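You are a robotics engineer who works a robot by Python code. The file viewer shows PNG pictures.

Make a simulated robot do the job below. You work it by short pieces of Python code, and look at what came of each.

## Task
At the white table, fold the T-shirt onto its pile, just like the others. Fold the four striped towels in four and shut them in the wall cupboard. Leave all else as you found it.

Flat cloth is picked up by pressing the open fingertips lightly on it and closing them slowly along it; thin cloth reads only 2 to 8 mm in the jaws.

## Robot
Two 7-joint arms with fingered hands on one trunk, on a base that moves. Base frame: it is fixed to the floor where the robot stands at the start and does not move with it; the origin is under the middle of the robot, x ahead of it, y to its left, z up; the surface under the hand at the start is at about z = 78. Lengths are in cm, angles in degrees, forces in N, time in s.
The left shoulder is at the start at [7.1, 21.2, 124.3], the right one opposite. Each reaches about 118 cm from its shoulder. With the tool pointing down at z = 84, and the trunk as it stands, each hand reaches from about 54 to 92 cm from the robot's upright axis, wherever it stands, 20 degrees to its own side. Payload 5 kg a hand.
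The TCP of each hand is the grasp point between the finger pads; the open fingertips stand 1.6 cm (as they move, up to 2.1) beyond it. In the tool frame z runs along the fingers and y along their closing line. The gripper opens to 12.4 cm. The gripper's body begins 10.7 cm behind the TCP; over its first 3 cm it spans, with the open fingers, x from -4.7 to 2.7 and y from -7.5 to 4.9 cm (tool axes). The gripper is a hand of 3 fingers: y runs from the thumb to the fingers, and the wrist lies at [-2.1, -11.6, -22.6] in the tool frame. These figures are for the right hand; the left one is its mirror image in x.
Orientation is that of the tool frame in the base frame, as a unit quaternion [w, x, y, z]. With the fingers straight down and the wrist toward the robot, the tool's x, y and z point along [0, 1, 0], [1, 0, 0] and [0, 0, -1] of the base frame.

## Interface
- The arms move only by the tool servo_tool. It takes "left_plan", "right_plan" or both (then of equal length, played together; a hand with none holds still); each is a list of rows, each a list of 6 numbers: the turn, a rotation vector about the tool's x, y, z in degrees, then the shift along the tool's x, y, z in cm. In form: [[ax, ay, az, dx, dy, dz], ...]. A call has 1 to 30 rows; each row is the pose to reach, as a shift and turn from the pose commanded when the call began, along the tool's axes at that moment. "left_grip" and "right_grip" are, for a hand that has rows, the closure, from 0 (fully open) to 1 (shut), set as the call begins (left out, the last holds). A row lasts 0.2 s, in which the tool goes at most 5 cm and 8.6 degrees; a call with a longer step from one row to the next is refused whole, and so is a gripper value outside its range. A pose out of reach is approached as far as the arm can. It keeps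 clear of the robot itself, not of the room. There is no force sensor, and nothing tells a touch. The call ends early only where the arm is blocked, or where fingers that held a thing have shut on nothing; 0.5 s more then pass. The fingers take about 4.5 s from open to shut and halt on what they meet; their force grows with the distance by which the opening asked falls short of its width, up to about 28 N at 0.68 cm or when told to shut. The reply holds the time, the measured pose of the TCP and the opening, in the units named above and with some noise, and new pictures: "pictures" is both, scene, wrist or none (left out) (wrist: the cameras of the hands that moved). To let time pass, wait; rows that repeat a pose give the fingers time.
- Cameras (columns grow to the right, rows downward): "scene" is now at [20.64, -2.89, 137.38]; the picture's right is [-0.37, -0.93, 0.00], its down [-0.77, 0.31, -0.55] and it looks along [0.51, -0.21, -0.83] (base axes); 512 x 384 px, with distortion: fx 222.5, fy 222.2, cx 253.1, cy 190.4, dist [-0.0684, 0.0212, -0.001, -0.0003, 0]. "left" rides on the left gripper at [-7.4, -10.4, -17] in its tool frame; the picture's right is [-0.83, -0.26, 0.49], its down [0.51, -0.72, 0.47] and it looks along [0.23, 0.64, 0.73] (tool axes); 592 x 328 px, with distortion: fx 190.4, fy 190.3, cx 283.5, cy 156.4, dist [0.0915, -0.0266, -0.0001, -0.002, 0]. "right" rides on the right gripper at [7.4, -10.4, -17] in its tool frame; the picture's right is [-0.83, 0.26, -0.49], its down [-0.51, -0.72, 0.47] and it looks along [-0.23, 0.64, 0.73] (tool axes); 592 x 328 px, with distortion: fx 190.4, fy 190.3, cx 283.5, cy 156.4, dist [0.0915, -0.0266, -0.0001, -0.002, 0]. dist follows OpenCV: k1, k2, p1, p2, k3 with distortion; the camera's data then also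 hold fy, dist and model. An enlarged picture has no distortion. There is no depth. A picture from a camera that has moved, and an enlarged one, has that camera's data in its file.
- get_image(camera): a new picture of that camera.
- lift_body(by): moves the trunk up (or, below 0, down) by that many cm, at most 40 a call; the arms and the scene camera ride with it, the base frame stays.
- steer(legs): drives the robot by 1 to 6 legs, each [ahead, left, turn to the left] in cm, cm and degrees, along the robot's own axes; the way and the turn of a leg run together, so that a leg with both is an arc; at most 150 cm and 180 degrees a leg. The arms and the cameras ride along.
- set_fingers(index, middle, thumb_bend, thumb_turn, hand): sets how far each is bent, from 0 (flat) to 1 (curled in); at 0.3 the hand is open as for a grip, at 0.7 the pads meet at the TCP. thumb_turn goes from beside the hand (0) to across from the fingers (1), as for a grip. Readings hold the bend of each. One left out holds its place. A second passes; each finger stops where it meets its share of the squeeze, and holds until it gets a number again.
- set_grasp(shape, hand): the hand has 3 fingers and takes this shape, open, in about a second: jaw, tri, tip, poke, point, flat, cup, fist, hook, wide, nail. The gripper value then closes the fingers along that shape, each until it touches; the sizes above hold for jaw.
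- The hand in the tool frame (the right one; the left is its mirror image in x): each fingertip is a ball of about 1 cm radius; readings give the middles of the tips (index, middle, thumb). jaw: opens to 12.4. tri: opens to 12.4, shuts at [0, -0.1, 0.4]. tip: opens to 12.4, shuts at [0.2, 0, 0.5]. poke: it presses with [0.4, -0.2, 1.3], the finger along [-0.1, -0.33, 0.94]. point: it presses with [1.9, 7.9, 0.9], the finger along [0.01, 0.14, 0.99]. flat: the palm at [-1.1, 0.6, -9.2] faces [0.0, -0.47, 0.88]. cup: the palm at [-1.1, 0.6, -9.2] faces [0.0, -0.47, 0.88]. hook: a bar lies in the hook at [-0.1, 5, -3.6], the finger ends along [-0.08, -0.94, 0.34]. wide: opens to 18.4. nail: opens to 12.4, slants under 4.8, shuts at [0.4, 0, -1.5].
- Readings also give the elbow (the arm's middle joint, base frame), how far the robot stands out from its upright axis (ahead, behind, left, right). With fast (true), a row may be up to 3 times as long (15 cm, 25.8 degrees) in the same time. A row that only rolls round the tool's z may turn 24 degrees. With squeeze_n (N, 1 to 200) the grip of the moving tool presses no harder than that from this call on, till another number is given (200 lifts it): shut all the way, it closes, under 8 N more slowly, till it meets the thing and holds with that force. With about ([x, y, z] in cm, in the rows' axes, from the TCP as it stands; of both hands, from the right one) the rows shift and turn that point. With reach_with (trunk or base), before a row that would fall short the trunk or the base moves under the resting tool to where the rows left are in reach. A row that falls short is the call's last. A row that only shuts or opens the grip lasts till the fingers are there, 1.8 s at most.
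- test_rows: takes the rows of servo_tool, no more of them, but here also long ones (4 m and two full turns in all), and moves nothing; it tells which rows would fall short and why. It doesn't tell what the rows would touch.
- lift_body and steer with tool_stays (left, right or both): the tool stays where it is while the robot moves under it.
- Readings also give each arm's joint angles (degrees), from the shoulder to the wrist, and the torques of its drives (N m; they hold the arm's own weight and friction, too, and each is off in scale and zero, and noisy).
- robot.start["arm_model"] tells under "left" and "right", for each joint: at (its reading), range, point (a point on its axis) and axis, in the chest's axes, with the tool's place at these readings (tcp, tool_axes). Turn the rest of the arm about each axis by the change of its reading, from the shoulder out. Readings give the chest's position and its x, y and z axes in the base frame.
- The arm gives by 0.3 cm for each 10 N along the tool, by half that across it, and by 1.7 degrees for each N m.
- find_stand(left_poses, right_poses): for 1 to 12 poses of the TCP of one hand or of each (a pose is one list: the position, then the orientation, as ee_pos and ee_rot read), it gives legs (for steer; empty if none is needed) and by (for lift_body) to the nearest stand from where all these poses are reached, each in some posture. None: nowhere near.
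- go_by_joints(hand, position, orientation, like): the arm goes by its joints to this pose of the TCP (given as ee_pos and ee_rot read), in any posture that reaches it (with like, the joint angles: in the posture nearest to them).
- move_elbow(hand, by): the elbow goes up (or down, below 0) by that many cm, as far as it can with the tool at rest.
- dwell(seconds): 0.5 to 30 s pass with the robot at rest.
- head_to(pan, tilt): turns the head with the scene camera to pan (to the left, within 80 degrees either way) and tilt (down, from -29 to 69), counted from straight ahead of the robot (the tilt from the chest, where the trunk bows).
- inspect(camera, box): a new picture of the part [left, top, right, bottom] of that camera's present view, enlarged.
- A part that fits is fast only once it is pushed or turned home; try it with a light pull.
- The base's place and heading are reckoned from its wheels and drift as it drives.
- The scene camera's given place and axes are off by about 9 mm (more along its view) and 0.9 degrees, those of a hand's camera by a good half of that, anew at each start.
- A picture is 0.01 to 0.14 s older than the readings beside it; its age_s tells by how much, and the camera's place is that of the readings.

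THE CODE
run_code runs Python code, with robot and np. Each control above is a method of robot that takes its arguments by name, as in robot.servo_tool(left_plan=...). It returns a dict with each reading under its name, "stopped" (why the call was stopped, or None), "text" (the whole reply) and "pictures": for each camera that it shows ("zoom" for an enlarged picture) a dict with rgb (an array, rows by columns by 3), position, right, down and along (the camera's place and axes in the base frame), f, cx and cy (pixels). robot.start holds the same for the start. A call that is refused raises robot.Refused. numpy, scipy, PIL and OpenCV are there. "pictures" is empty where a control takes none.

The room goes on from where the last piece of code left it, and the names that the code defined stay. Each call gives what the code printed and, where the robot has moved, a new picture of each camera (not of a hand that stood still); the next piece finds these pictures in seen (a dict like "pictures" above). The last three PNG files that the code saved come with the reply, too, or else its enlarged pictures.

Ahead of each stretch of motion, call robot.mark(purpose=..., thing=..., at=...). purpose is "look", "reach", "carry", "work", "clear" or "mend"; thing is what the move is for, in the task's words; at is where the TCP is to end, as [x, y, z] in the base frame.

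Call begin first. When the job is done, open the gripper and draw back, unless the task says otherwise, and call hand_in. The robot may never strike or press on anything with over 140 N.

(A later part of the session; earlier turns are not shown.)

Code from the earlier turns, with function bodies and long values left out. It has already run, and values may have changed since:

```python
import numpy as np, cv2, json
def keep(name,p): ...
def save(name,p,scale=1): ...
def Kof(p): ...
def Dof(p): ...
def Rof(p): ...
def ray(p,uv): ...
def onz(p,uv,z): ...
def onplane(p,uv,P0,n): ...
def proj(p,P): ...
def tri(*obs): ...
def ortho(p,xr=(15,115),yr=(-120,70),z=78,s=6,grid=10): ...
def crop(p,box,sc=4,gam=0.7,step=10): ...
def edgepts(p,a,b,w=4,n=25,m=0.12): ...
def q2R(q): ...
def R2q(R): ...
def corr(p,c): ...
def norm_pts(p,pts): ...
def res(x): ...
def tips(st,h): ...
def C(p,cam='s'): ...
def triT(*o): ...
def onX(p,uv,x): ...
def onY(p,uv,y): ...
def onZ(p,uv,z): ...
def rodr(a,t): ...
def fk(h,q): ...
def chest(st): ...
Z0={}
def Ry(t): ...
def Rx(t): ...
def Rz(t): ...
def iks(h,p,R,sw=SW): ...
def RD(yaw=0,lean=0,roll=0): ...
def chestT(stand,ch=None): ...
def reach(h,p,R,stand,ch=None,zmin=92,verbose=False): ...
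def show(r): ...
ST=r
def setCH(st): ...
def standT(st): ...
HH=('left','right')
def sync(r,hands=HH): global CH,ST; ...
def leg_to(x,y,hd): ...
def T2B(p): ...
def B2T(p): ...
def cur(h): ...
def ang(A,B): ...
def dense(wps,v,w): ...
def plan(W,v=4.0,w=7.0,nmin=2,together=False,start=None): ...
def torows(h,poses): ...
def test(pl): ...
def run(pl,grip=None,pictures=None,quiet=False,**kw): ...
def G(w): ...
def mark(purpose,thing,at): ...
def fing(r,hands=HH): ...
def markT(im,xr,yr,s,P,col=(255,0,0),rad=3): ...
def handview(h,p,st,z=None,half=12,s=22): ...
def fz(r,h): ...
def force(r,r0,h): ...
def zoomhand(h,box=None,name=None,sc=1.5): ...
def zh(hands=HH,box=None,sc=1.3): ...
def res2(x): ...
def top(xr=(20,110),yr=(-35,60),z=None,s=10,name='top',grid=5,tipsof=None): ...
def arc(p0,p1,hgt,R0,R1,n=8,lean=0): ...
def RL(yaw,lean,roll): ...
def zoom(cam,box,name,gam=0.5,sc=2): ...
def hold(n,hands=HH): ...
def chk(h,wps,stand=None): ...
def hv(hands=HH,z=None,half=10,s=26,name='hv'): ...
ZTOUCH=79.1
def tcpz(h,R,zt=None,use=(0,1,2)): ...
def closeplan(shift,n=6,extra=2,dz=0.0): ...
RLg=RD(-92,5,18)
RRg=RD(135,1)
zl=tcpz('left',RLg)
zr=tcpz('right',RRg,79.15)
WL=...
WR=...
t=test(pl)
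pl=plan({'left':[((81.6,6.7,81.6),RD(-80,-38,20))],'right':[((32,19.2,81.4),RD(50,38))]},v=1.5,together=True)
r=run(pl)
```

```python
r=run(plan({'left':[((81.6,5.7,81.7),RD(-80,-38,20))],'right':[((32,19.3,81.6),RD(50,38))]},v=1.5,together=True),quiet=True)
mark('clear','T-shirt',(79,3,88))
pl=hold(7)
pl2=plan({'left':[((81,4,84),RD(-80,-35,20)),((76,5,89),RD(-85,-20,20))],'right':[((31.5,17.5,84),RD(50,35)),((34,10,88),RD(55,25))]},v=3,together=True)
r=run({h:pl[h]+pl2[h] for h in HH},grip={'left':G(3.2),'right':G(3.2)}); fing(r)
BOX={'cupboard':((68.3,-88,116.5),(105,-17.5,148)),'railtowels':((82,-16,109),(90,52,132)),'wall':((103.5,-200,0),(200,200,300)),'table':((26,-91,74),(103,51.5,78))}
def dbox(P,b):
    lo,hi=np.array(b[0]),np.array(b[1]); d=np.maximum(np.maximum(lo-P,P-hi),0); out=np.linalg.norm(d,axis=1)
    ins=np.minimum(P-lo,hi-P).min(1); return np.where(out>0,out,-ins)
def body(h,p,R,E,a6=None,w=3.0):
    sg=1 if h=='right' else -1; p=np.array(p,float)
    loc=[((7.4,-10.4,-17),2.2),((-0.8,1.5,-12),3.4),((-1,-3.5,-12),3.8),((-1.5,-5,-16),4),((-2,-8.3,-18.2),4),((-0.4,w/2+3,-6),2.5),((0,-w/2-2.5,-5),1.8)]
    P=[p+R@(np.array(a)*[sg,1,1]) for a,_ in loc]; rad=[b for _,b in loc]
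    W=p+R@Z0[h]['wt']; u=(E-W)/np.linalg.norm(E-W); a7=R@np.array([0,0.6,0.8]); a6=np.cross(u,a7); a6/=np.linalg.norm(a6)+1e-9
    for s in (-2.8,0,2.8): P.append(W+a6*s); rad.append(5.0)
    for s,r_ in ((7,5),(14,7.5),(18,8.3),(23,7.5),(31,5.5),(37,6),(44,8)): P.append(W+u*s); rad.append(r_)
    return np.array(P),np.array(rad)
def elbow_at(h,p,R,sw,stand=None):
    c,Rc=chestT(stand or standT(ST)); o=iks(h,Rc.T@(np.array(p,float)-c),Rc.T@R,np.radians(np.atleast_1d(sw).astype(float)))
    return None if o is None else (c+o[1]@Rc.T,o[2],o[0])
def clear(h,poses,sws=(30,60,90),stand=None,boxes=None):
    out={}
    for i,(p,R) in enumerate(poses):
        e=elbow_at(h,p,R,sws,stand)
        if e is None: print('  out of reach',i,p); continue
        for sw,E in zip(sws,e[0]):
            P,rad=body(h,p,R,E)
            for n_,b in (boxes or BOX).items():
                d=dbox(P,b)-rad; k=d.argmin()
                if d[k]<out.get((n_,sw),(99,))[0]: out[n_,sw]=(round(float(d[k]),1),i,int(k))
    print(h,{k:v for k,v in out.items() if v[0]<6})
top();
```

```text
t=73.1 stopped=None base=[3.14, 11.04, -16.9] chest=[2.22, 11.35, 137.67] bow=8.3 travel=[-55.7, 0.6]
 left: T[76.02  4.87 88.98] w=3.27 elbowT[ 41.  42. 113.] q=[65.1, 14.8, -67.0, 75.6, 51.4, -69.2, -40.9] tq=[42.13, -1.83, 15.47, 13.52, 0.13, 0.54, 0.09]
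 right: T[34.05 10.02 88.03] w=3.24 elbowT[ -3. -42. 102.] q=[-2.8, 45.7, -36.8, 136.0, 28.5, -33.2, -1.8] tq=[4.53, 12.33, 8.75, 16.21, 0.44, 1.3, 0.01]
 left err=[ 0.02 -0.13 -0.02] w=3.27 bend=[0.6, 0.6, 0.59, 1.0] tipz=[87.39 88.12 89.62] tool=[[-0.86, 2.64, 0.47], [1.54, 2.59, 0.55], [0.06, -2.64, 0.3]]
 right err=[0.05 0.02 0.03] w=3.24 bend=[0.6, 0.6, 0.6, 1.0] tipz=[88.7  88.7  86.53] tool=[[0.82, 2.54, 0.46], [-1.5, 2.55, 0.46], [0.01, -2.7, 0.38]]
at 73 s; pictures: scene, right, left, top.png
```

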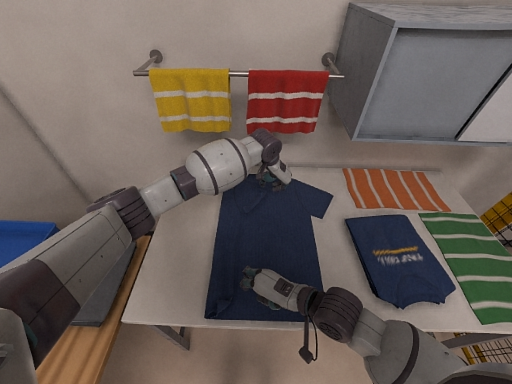

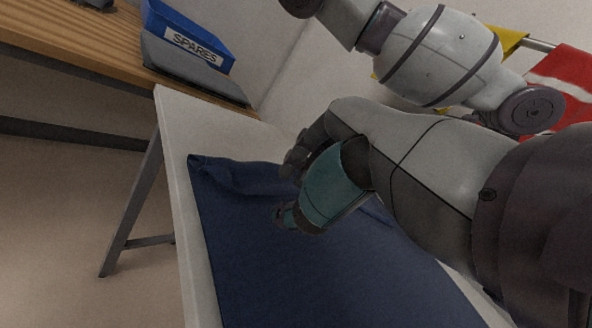

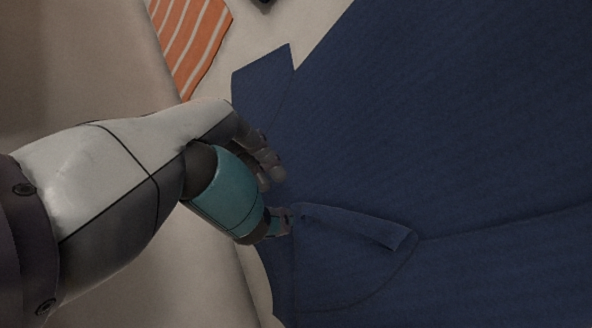

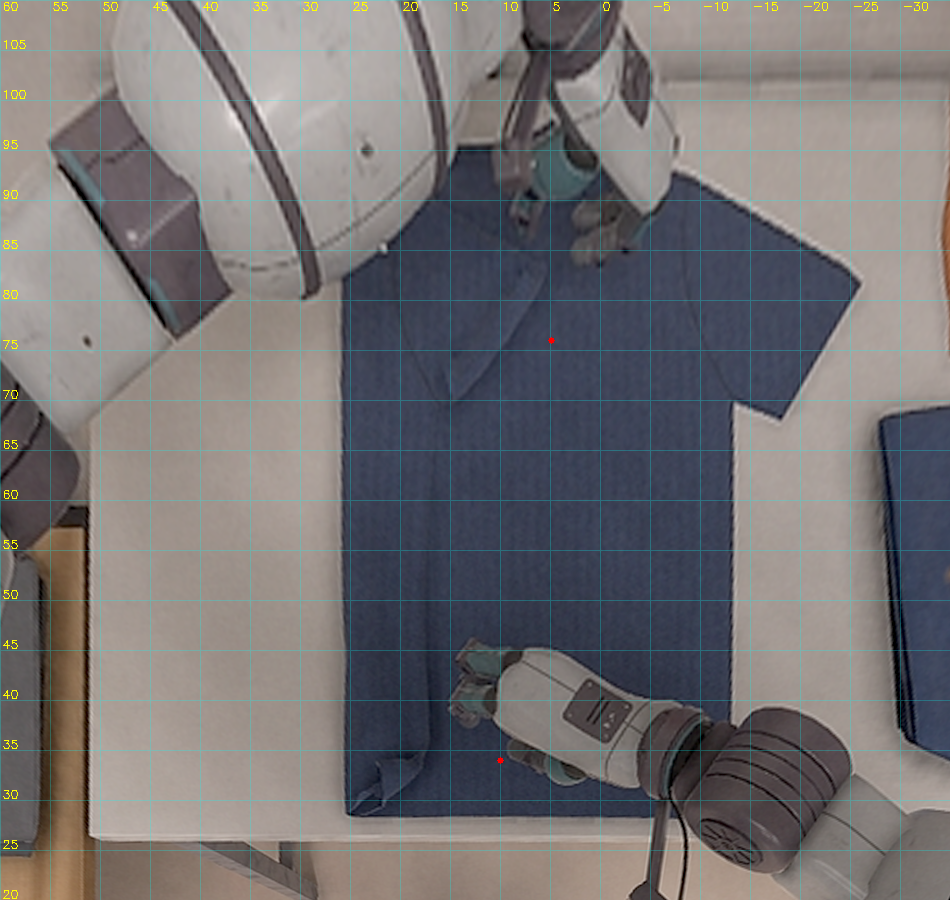

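```python
RLg=RD(-135,1); RRg=RD(95,5,-18)
hemR=np.array([28.2,-12.9]); gL=hemR+3.0*np.array([.707,.707]); gR=np.array([81.3,-23.3])
WL=[((62,13,90),RD(-100,-10,10)),((42,8,88),RD(-120,0,0)),((32,-6,85),RD(-133)),((*gL,81.6),RLg)]
WR=[((41,-10,90),RD(62,18)),((60,-23,88),RD(80,10,-10)),((76,-24,85),RD(92,6,-17)),((*gR,81.8),RRg)]
pl=plan({'left':WL,'right':WR},v=4,w=7); t=test(pl); clear('right',pl['right']); clear('left',pl['left'])
FR=[((81.3,-20.2,84),RD(95,2,-22)),((81.4,-14.5,91),RD(92,-10,-32)),((81.6,-4,96),RD(90,-22,-35)),((81.6,7,92),RD(86,-30,-30)),((81.6,14,85.5),RD(82,-36,-24)),((81.6,17,82.3),RD(80,-38,-20))]
FL=[((31,-9.4,81.8),RD(-130,3)),((30.8,-7.4,84.2),RD(-113,10)),((30.7,-3.4,85.8),RD(-92,20)),((30.7,-0.2,85),RD(-70,29)),((30.8,1.6,83.2),RD(-56,35)),((30.8,2.6,81.6),RD(-50,38))]
pf=plan({'left':FL,'right':FR},v=3,together=True,start={'left':((31.3,-9.8,79.6),RLg),'right':((81.3,-21.7,79.6),RRg)})
clear('right',pf['right'],sws=(30,60,90)); chk('left',FL); chk('right',FR)
```

```text
18 rows; every row is in reach
left fingertips at the last pose, as now bent (base frame): [[23.2, -19.6, 81.1], [24.4, -21.8, 81.1], [28.3, -17.9, 81.2]]
right fingertips at the last pose, as now bent (base frame): [[71.1, -43.0, 81.3], [73.3, -43.5, 82.0], [70.8, -48.3, 81.2]]
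right {('cupboard', 30): (3.0, 14, 7), ('cupboard', 60): (3.0, 14, 7), ('cupboard', 90): (2.3, 17, 11)}
left {('railtowels', 30): (5.8, 0, 7), ('railtowels', 60): (5.4, 0, 7), ('railtowels', 90): (5.2, 0, 7)}
right {('cupboard', 30): (-4.3, 6, 9), ('railtowels', 30): (-0.9, 17, 9), ('table', 30): (3.6, 17, 5), ('cupboard', 60): (-4.6, 6, 9), ('railtowels', 60): (-1.2, 17, 9), ('table', 60): (3.6, 17, 5), ('cupboard', 90): (-4.8, 6, 9), ('railtowels', 90): (-1.4, 17, 9), ('table', 90): (3.6, 17, 5)}
  left [31.  -9.4 81.8] 40.0 [ 58.  17. -90. 104.  79. -60. -50.] [ 37.  43. 107.]
  left [30.8 -7.4 84.2] 31.0 [ 46.  24. -78. 113.  70. -57. -39.] [ 29.  49. 102.]
  left [30.7 -3.4 85.8] 21.0 [ 26.  32. -61. 123.  58. -50. -32.] [15. 55. 97.]
  left [30.7 -0.2 85. ] 16.0 [ -2.  28. -40. 128.  44. -40. -33.] [-4. 53. 94.]
  left [30.8  1.6 83.2] 17.0 [-18.  18. -29. 127.  45. -32. -46.] [-17.  46.  95.]
  left [30.8  2.6 81.6] 20.0 [-22.  18. -28. 124.  47. -22. -49.] [-19.  46.  96.]
  right [ 81.3 -20.2  84. ] 53.0 [  61.   39.  -58.   55.  106.  -61. -107.] [ 33. -37. 115.]
  right [ 81.4 -14.5  91. ] 66.0 [ 68.  46. -71.  78.  88. -46. -84.] [ 32. -42. 120.]
  right [81.6 -4.  96. ] 58.0 [ 72.  38. -73.  86.  62. -56. -60.] [ 37. -36. 121.]
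  right [81.6  7.  92. ] 46.0 [ 82.  23. -90.  77.  60. -59. -42.] [ 44. -25. 124.]
  right [81.6 14.  85.5] 31.0 [ 78.   8. -90.  58.  58. -65. -40.] [ 46. -13. 121.]
  right [81.6 17.  82.3] 23.0 [ 76.  -0. -89.  44.  60. -66. -41.] [ 45.  -6. 119.]
at 73 s; pictures: scene
```

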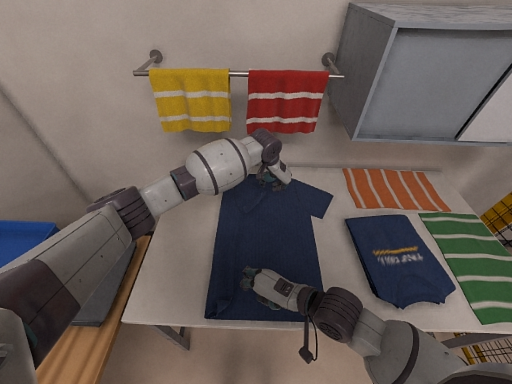

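```python
RRg=RD(95,7,-22)
FR=[((81.3,-20.4,83.5),RD(95,3,-34)),((81.4,-15,90.5),RD(92,-10,-52)),((81.6,-4,95.8),RD(90,-24,-55)),((81.6,7,92),RD(86,-30,-42)),((81.6,14,85.5),RD(82,-36,-32)),((81.6,17,82.5),RD(80,-38,-28))]
pf=plan({'left':FL,'right':FR},v=3,together=True,start={'left':((31.3,-9.8,79.6),RLg),'right':((81.3,-21.7,79.6),RRg)})
clear('right',pf['right'],sws=(30,60,90))
WR=[((41,-10,89),RD(62,18)),((60,-21,86),RD(80,12,-14)),((75,-23,83.5),RD(92,8,-22)),((*gR,81.9),RRg)]
pl=plan({'left':WL,'right':WR},v=4,w=7); t=test(pl); clear('right',pl['right']); assert 'every row' in t['text']
mark('reach','T-shirt',(*gR,79.7))
r=run(pl,grip={'left':G(2.8),'right':G(3.2)}); fing(r); hv(z=78.35)
```

```text
right {('cupboard', 30): (0.4, 8, 9), ('railtowels', 30): (2.0, 18, 9), ('table', 30): (3.6, 18, 5), ('cupboard', 60): (-0.1, 7, 9), ('railtowels', 60): (1.6, 18, 9), ('table', 60): (3.6, 18, 5), ('cupboard', 90): (-0.9, 7, 9), ('railtowels', 90): (1.4, 18, 9), ('table', 90): (3.6, 18, 5)}
18 rows; every row is in reach
left fingertips at the last pose, as now bent (base frame): [[23.2, -19.6, 81.1], [24.4, -21.8, 81.1], [28.3, -17.9, 81.2]]
right fingertips at the last pose, as now bent (base frame): [[71.2, -43.0, 81.5], [73.3, -43.5, 82.3], [70.8, -48.3, 81.2]]
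right {('cupboard', 30): (5.7, 14, 7), ('cupboard', 60): (5.5, 17, 11), ('cupboard', 90): (3.6, 17, 11)}
t=77.3 stopped=None base=[3.14, 11.04, -16.9] chest=[2.15, 11.38, 137.72] bow=8.2 travel=[-55.7, 0.6]
 left: T[ 30.35 -10.89  81.62] w=2.88 elbowT[ 31.  39. 101.] q=[47.2, 12.4, -78.2, 102.4, 71.8, -74.8, -55.8] tq=[25.56, -6.34, 12.12, 16.54, 1.08, 0.6, 0.23]
 right: T[ 81.27 -23.29  81.99] w=3.24 elbowT[ 33. -35. 113.] q=[57.6, 34.9, -45.9, 44.6, 104.8, -68.5, -115.9] tq=[38.47, 12.92, 11.47, 9.12, 1.72, -0.4, 0.03]
 left err=[ 0.03 -0.11  0.02] w=2.88 bend=[0.61, 0.61, 0.6, 1.0] tipz=[81.16 81.22 81.29] tool=[[-0.94, 2.33, 0.5], [1.54, 2.36, 0.44], [0.0, -2.52, 0.29]]
 right err=[-0.03  0.01  0.09] w=3.24 bend=[0.6, 0.6, 0.6, 1.0] tipz=[81.57 82.43 81.31] tool=[[0.82, 2.54, 0.46], [-1.5, 2.55, 0.46], [0.01, -2.7, 0.38]]
at 77 s; pictures: scene, right, left, hv.png
```

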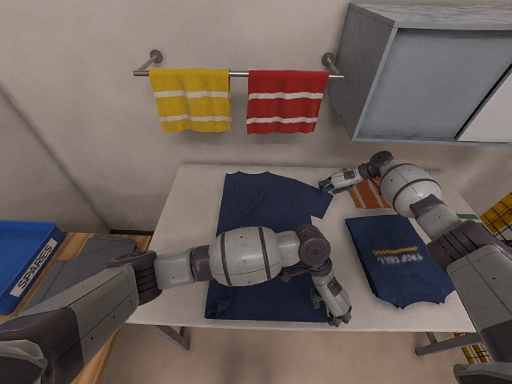

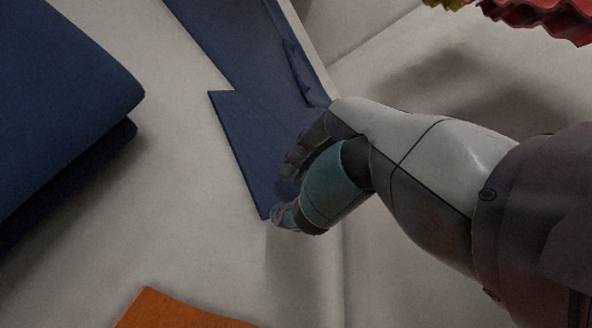

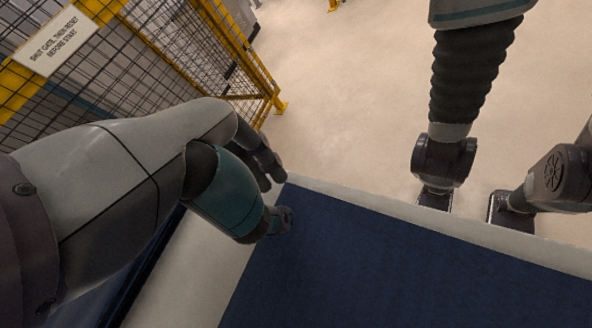

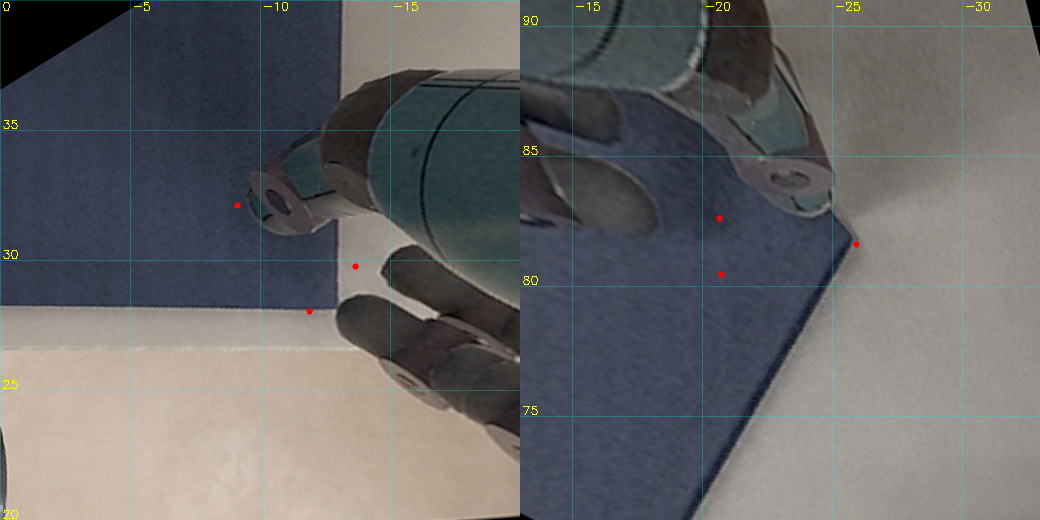

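```python
RRg=RD(95,4.5,-22)
zl=tcpz('left',RD(-135,2)); zr=tcpz('right',RRg,79.15)
r=run(plan({'left':[((30.65,-10.6,zl),RD(-135,2))],'right':[((81.4,-22.8,zr),RRg)]},v=1.2,nmin=3),quiet=True); fing(r)
r=run(closeplan({'left':-1.4,'right':1.6}),grip={'left':1,'right':1}); fing(r); zh()
FR=[((81.3,-19.8,83.5),RD(88,0,-35)),((81.3,-14,90),RD(74,-14,-55)),((81.5,-3.5,95.5),RD(72,-24,-56)),((81.6,7,92),RD(76,-30,-44)),((81.6,14,85.5),RD(78,-36,-33)),((81.6,17,82.5),RD(78,-38,-28))]
pf=plan({'left':FL,'right':FR},v=3,together=True); clear('right',pf['right'],sws=(30,60,90)); test(pf)
```

```text
tip heights [-0.42 -0.36 -0.38]
  tip heights [-0.53  0.34 -0.57]
 left err=[-0.03 -0.07  0.32] w=2.91 bend=[0.61, 0.61, 0.6, 1.0] tipz=[79.39 79.45 79.45] tool=[[-0.94, 2.33, 0.5], [1.54, 2.36, 0.44], [0.0, -2.52, 0.29]]
 right err=[-0.   -0.    0.55] w=3.33 bend=[0.6, 0.6, 0.59, 1.0] tipz=[79.7  80.58 79.8 ] tool=[[0.82, 2.54, 0.46], [-1.5, 2.55, 0.46], [-0.22, -2.75, 0.36]]
t=80.5 stopped=None base=[3.15, 11.03, -16.9] chest=[2.08, 11.5, 137.71] bow=8.1 travel=[-55.7, 0.6]
 left: T[31.63 -9.75 79.79] w=0.0 elbowT[ 31.  40. 101.] q=[46.6, 13.4, -77.6, 99.9, 73.5, -73.9, -59.7] tq=[24.16, -5.08, 10.26, 14.26, 0.67, 0.53, 0.15]
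 right: T[ 81.31 -21.14  80.39] w=0.0 elbowT[ 33. -34. 112.] q=[56.7, 33.8, -46.7, 46.3, 102.0, -65.8, -114.2] tq=[29.82, 10.17, 7.77, 6.37, 0.19, -0.56, -0.23]
 left err=[-0.01 -0.14  0.29] w=0.0 bend=[0.7, 0.72, 0.7, 1.0] tipz=[79.3  79.43 79.42] tool=[[-0.95, 0.28, 0.5], [1.51, -0.11, 0.35], [0.13, -0.63, 0.35]]
 right err=[0.05 0.07 0.69] w=0.0 bend=[0.69, 0.71, 0.7, 1.0] tipz=[79.59 80.46 79.85] tool=[[0.82, 0.65, 0.59], [-1.49, 0.06, 0.54], [-0.11, -1.3, 0.51]]
right {('cupboard', 30): (3.5, 8, 9), ('railtowels', 30): (1.8, 19, 9), ('table', 30): (3.6, 19, 5), ('cupboard', 60): (2.8, 7, 9), ('railtowels', 60): (1.4, 19, 9), ('table', 60): (3.6, 19, 5), ('cupboard', 90): (2.3, 7, 9), ('railtowels', 90): (1.2, 19, 9), ('table', 90): (3.6, 19, 5)}
20 rows; every row is in reach
left fingertips at the last pose, as now bent (base frame): [[29.6, -7.3, 81.4], [31.6, -5.9, 81.2], [30.2, -6.2, 81.0]]
right fingertips at the last pose, as now bent (base frame): [[82.4, -7.2, 81.7], [84.5, -7.8, 82.9], [83.0, -8.1, 83.0]]
at 81 s; pictures: scene, right, left, zh.png
```

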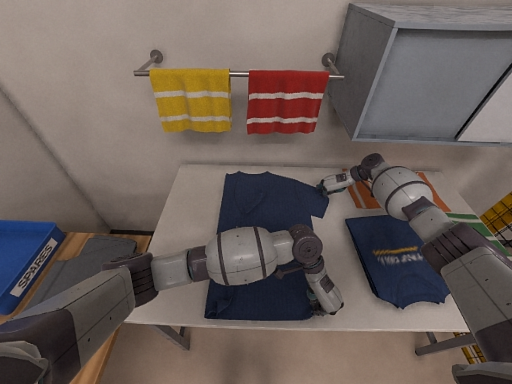

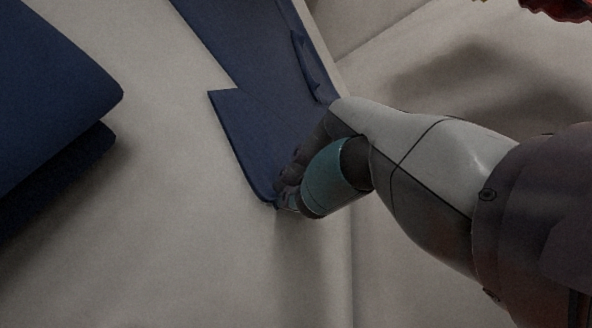

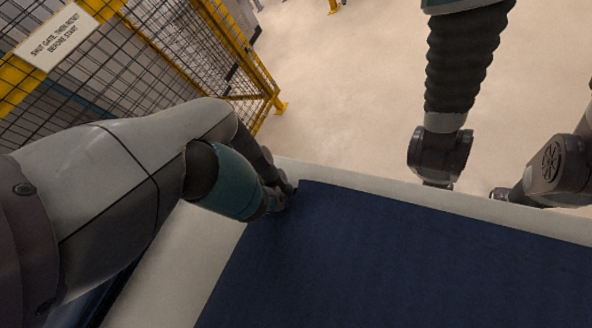

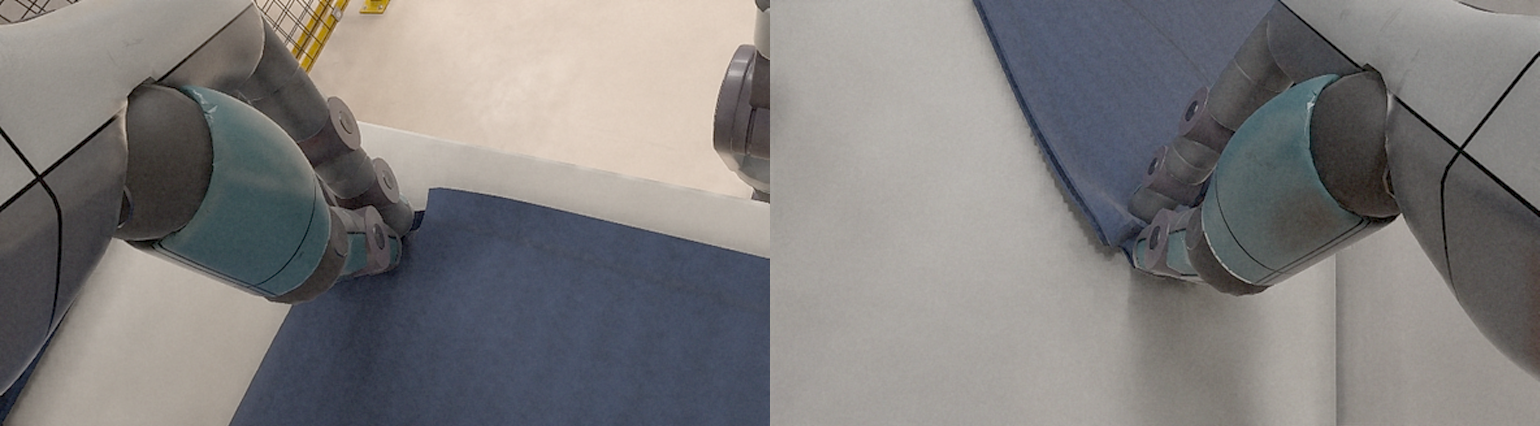

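```python
mark('work','T-shirt',FR[-1][0])
r=run(pf); fing(r); zh(box=[150,80,420,320]); top(yr=(-30,45));
```

```text
t=86.3 stopped=None base=[3.15, 11.04, -16.9] chest=[2.22, 11.38, 137.67] bow=8.3 travel=[-55.7, 0.6]
 left: T[30.83  2.5  81.61] w=0.0 elbowT[-13.  53.  96.] q=[-14.5, 27.7, -38.5, 124.3, 20.4, -14.9, -15.7] tq=[-0.12, 6.53, 1.53, 22.41, 0.27, 1.51, 0.22]
 right: T[81.63 16.96 82.6 ] w=0.0 elbowT[ 40.  -6. 110.] q=[61.6, -0.8, -59.3, 52.4, 25.8, -73.9, -48.8] tq=[39.94, -7.41, 10.09, 11.8, -0.17, 0.1, -0.23]
 left err=[ 0.03 -0.1   0.01] w=0.0 bend=[0.7, 0.71, 0.7, 1.0] tipz=[81.65 81.46 80.95] tool=[[-1.0, 0.69, 0.49], [1.61, 0.45, 0.55], [0.07, -0.71, 0.28]]
 right err=[ 0.03 -0.04  0.1 ] w=0.0 bend=[0.71, 0.71, 0.71, 1.0] tipz=[81.6  82.55 83.02] tool=[[0.92, 0.59, 0.42], [-1.64, 0.45, 0.55], [-0.18, -0.82, 0.22]]
at 86 s; pictures: scene, right, left, zh.png, top.png
```

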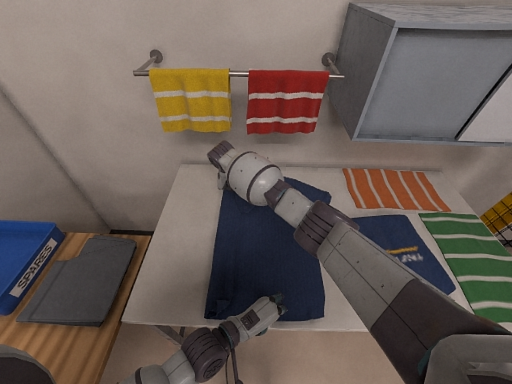

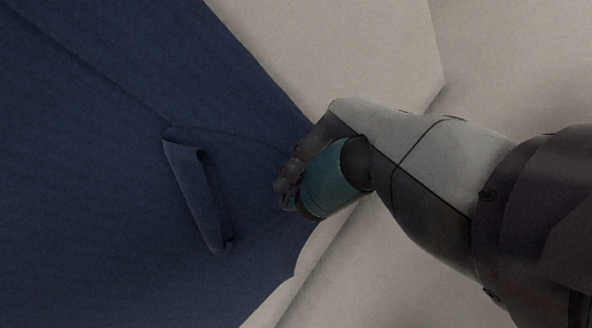

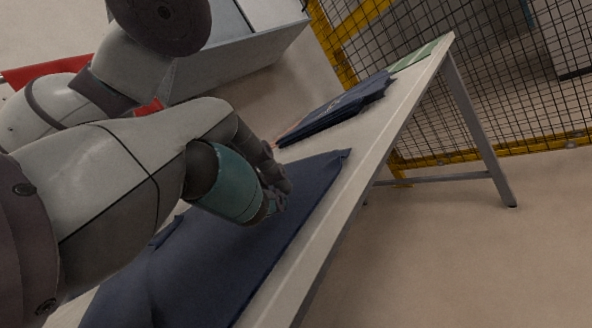

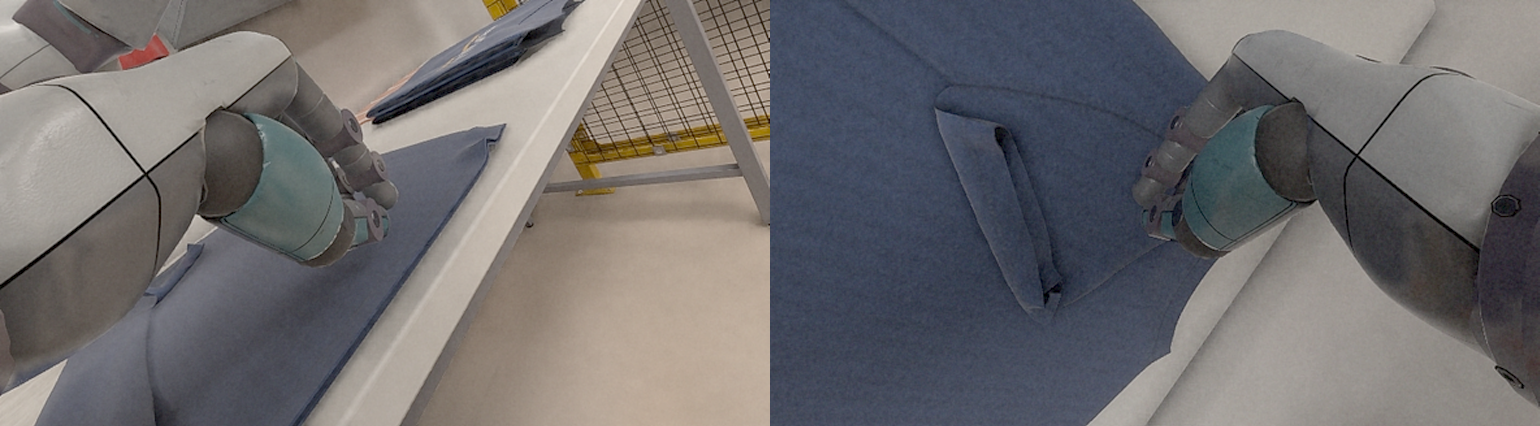

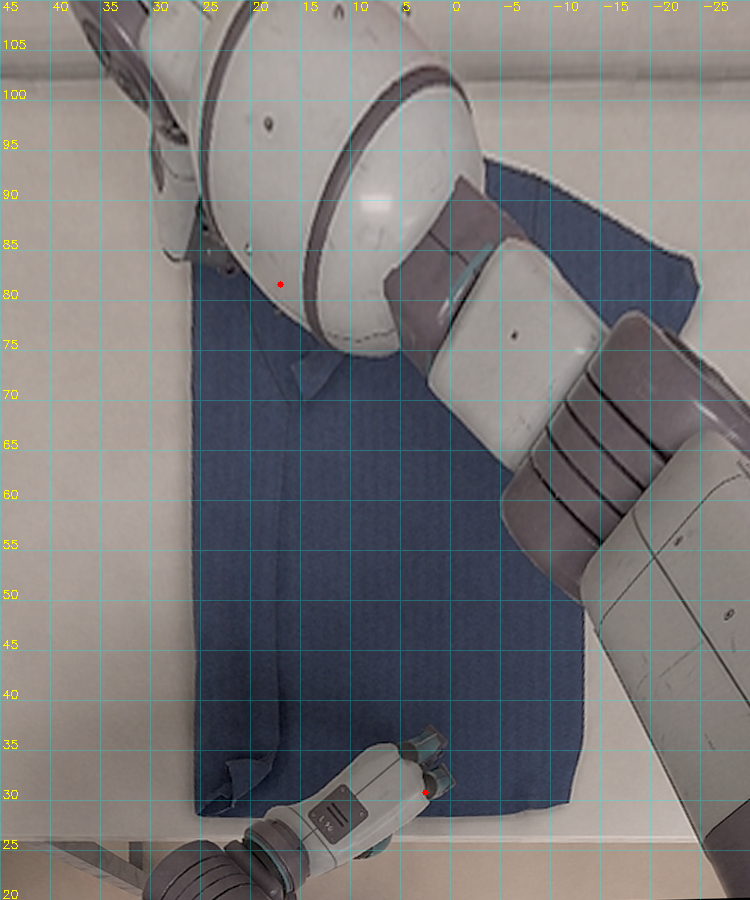

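```python
RLg=RD(-135,1.5); RRg=RD(95,3.5,-22)
gL=np.array([31.8,-9.3]); gR=np.array([81.3,-21.0])
WL=[((31,-2,83.5),RD(-75,25)),((31.5,-7,83.5),RD(-115,8)),((*gL,81.6),RLg)]
WR=[((81.5,8,85.5),RD(80,-26,-30)),((81.4,-10,85),RD(88,-6,-28)),((*gR,82),RRg)]
pl=plan({'left':WL,'right':WR},v=4,w=7,together=True); t=test(pl); clear('right',pl['right']); assert 'every row' in t['text']
mark('mend','T-shirt',(*gR,79.9))
r=run(pl,grip={'left':G(4.0),'right':G(4.0)}); fing(r); hv(z=78.4); zh()
```

```text
15 rows; every row is in reach
left fingertips at the last pose, as now bent (base frame): [[26.7, -17.6, 81.1], [28.1, -19.8, 81.1], [28.5, -17.9, 81.3]]
right fingertips at the last pose, as now bent (base frame): [[71.3, -42.7, 81.3], [73.6, -43.4, 82.2], [71.9, -44.3, 81.9]]
right {('cupboard', 30): (3.2, 10, 7), ('railtowels', 30): (1.8, 0, 9), ('table', 30): (4.0, 0, 5), ('cupboard', 60): (3.4, 10, 7), ('railtowels', 60): (1.5, 0, 9), ('table', 60): (4.0, 0, 5), ('cupboard', 90): (0.3, 8, 11), ('railtowels', 90): (1.3, 0, 9), ('table', 90): (4.0, 0, 5)}
t=90.4 stopped=None base=[3.15, 11.04, -16.9] chest=[2.21, 11.39, 137.67] bow=8.2 travel=[-55.7, 0.6]
 left: T[31.86 -9.41 81.56] w=3.99 elbowT[ 33.  41. 102.] q=[49.3, 14.3, -79.1, 102.0, 74.9, -73.2, -57.7] tq=[25.94, -5.51, 12.62, 15.7, 1.16, 0.49, 0.26]
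 right: T[ 81.35 -21.16  82.02] w=3.99 elbowT[ 32. -33. 110.] q=[52.6, 31.2, -32.4, 50.4, 88.0, -71.3, -110.5] tq=[37.9, 12.31, 10.84, 12.43, 1.89, -0.32, -0.08]
 left err=[ 0.06 -0.11 -0.04] w=3.99 bend=[0.58, 0.57, 0.57, 1.0] tipz=[81.14 81.15 81.12] tool=[[-0.77, 2.89, 0.5], [1.5, 2.99, 0.49], [0.02, -3.07, 0.36]]
 right err=[ 0.05 -0.16  0.02] w=3.99 bend=[0.57, 0.57, 0.57, 1.0] tipz=[81.35 82.36 81.53] tool=[[0.9, 3.03, 0.55], [-1.49, 2.96, 0.43], [0.06, -3.02, 0.31]]
at 90 s; pictures: scene, right, left, hv.png, zh.png
```

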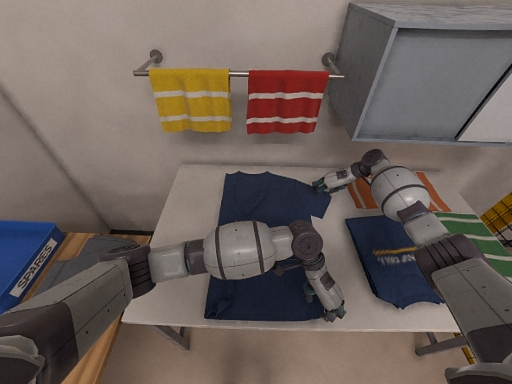

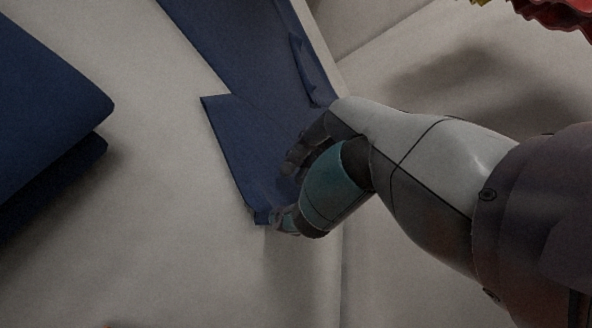

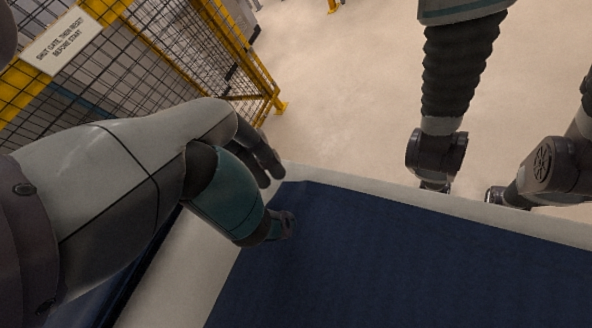

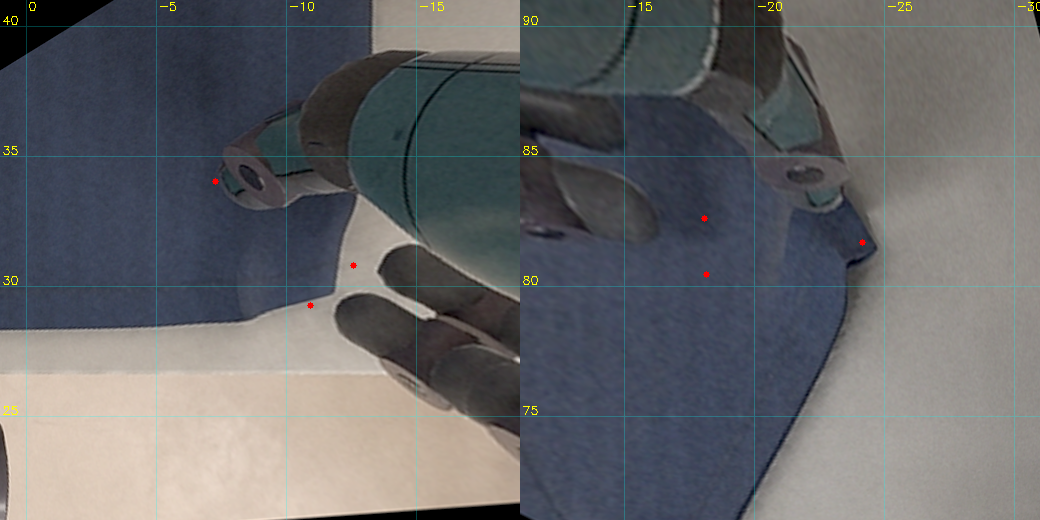

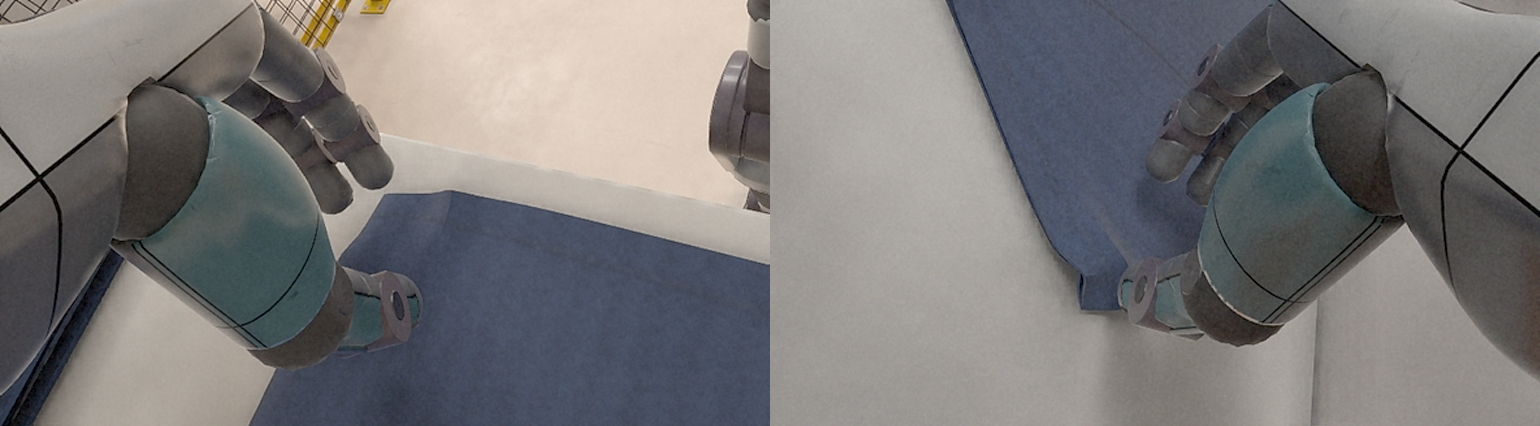

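```python
ZTH={'left':79.1,'right':79.35}
zl=tcpz('left',RLg,ZTH['left']); zr=tcpz('right',RD(95,5,-22),ZTH['right'])
r=run(plan({'left':[((32.45,-8.8,zl),RLg)],'right':[((81.35,-20.9,zr),RD(95,5,-22))]},v=1.0,nmin=4),grip={'left':G(3.5),'right':G(3.5)},quiet=True); fing(r)
r=run(closeplan({'left':-1.2,'right':1.3}),grip={'left':1,'right':1},quiet=True); fing(r)
r=run(plan({'left':[((32.9,-7.6,82),RD(-130,3))],'right':[((81.3,-18.6,83.5),RD(88,0,-35))]},v=1.5,together=True)); fing(r); zh()
```

```text
tip heights [-0.42 -0.41 -0.44]
  tip heights [-0.58  0.42 -0.57]
 left err=[-0.13 -0.16  0.25] w=3.3 bend=[0.59, 0.59, 0.6, 1.0] tipz=[79.41 79.43 79.32] tool=[[-0.76, 2.75, 0.44], [1.5, 2.74, 0.43], [0.12, -2.72, 0.39]]
 right err=[-0.02 -0.    0.36] w=3.39 bend=[0.59, 0.58, 0.59, 1.0] tipz=[79.8  80.67 79.8 ] tool=[[0.78, 2.63, 0.46], [-1.58, 2.69, 0.48], [-0.08, -2.58, 0.33]]
 left err=[ 0.04 -0.13  0.24] w=0.0 bend=[0.7, 0.72, 0.7, 1.0] tipz=[79.27 79.45 79.32] tool=[[-0.79, 0.19, 0.5], [1.43, -0.06, 0.32], [0.22, -0.81, 0.43]]
 right err=[ 0.04 -0.04  0.31] w=0.0 bend=[0.7, 0.71, 0.7, 1.0] tipz=[79.6  80.45 79.93] tool=[[0.8, 0.1, 0.38], [-1.72, 0.3, 0.51], [-0.08, -0.67, 0.3]]
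t=95.1 stopped=None base=[3.15, 11.04, -16.9] chest=[2.3, 11.33, 137.68] bow=8.3 travel=[-55.7, 0.6]
 left: T[32.99 -7.69 81.99] w=0.0 elbowT[ 32.  43. 102.] q=[48.3, 17.3, -76.9, 103.9, 75.0, -71.5, -55.4] tq=[26.33, -4.77, 12.38, 16.25, 0.97, 0.49, 0.27]
 right: T[ 81.38 -18.76  83.55] w=0.0 elbowT[ 26. -36. 106.] q=[43.0, 35.5, -31.4, 69.9, 81.2, -53.9, -101.0] tq=[32.37, 14.54, 13.32, 11.84, 1.5, 0.36, 0.03]
 left err=[ 0.09 -0.09 -0.01] w=0.0 bend=[0.7, 0.72, 0.7, 1.0] tipz=[81.56 81.66 81.5 ] tool=[[-0.91, 0.42, 0.45], [1.4, 0.06, 0.33], [-0.01, -0.72, 0.45]]
 right err=[ 0.08 -0.16  0.05] w=0.0 bend=[0.7, 0.71, 0.7, 1.0] tipz=[82.71 83.95 83.3 ] tool=[[0.75, 0.21, 0.5], [-1.54, 0.29, 0.59], [-0.18, -0.67, 0.43]]
at 95 s; pictures: scene, right, left, zh.png
```

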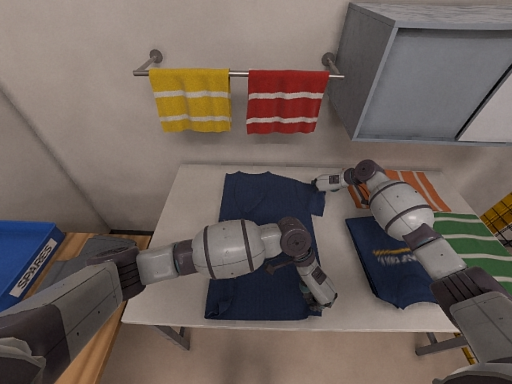

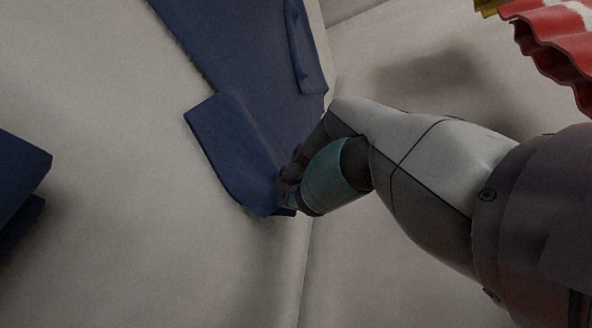

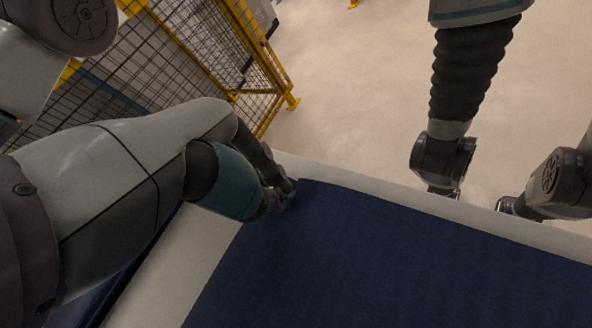

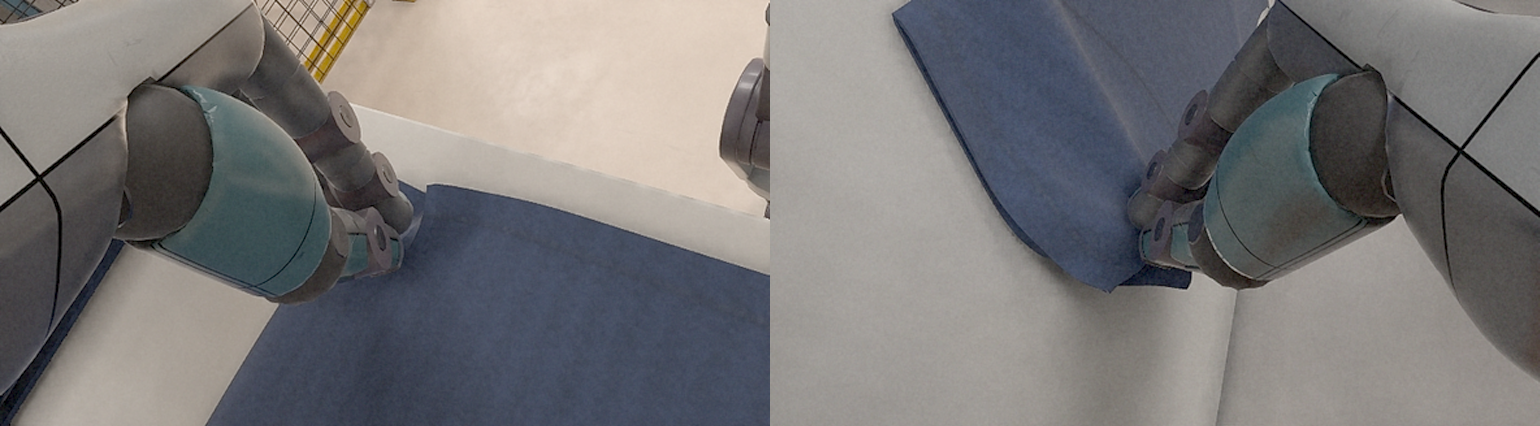

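```python
FR=[((81.3,-13,89.3),RD(74,-14,-55)),((81.5,-3.3,94.3),RD(72,-24,-56)),((81.6,6,91.3),RD(76,-30,-44)),((81.6,12.3,85.7),RD(78,-36,-33)),((81.6,15,82.5),RD(78,-38,-28))]
FL=[((32.6,-6,83.5),RD(-113,10)),((32.4,-3.3,84.5),RD(-92,20)),((32.4,-1.2,84),RD(-70,29)),((32.5,0.1,82.7),RD(-56,35)),((32.5,0.9,81.5),RD(-50,38))]
pf=plan({'left':FL,'right':FR},v=3,together=True); clear('right',pf['right']); t=test(pf); assert 'every row' in t['text']
mark('work','T-shirt',FR[-1][0])
r=run(pf); fing(r); zh(box=[150,80,420,320]); top(yr=(-30,45))
save('or',ortho(C(robot.get_image(camera='right')['pictures']['right'],'r'),(45,105),(-15,40),78.6,14,5))
```

```text
right {('cupboard', 30): (4.4, 5, 9), ('railtowels', 30): (1.8, 16, 9), ('table', 30): (3.6, 16, 5), ('cupboard', 60): (3.6, 5, 9), ('railtowels', 60): (1.4, 16, 9), ('table', 60): (3.6, 16, 5), ('cupboard', 90): (3.5, 5, 9), ('railtowels', 90): (1.2, 16, 9), ('table', 90): (3.6, 16, 5)}
17 rows; every row is in reach
left fingertips at the last pose, as now bent (base frame): [[30.9, -9.7, 81.4], [33.1, -8.5, 81.5], [31.3, -8.1, 80.7]]
right fingertips at the last pose, as now bent (base frame): [[81.8, -9.1, 81.6], [84.1, -9.6, 82.5], [82.5, -9.9, 82.8]]
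t=100.5 stopped=None base=[3.15, 11.04, -16.9] chest=[2.19, 11.37, 137.72] bow=8.2 travel=[-55.7, 0.6]
 left: T[32.57  0.79 81.41] w=0.0 elbowT[-12.  51.  95.] q=[-12.0, 25.3, -39.3, 122.6, 19.4, -16.7, -14.6] tq=[0.83, 3.86, 1.59, 22.19, 0.22, 1.53, 0.3]
 right: T[81.62 14.98 82.52] w=0.0 elbowT[ 38.  -6. 107.] q=[56.7, -1.6, -48.6, 54.8, 17.4, -76.3, -55.0] tq=[40.25, -8.37, 8.87, 13.67, -0.14, -0.03, -0.13]
 left err=[ 0.07 -0.11 -0.09] w=0.0 bend=[0.7, 0.71, 0.71, 1.0] tipz=[81.43 81.31 80.81] tool=[[-0.91, 0.61, 0.45], [1.57, 0.39, 0.43], [0.13, -0.57, 0.32]]
 right err=[ 0.02 -0.02  0.02] w=0.0 bend=[0.71, 0.71, 0.71, 1.0] tipz=[81.46 82.37 82.95] tool=[[0.87, 0.61, 0.52], [-1.49, 0.57, 0.51], [-0.22, -0.7, 0.12]]
at 100 s; pictures: scene, right, left, zh.png, top.png, or.png
```

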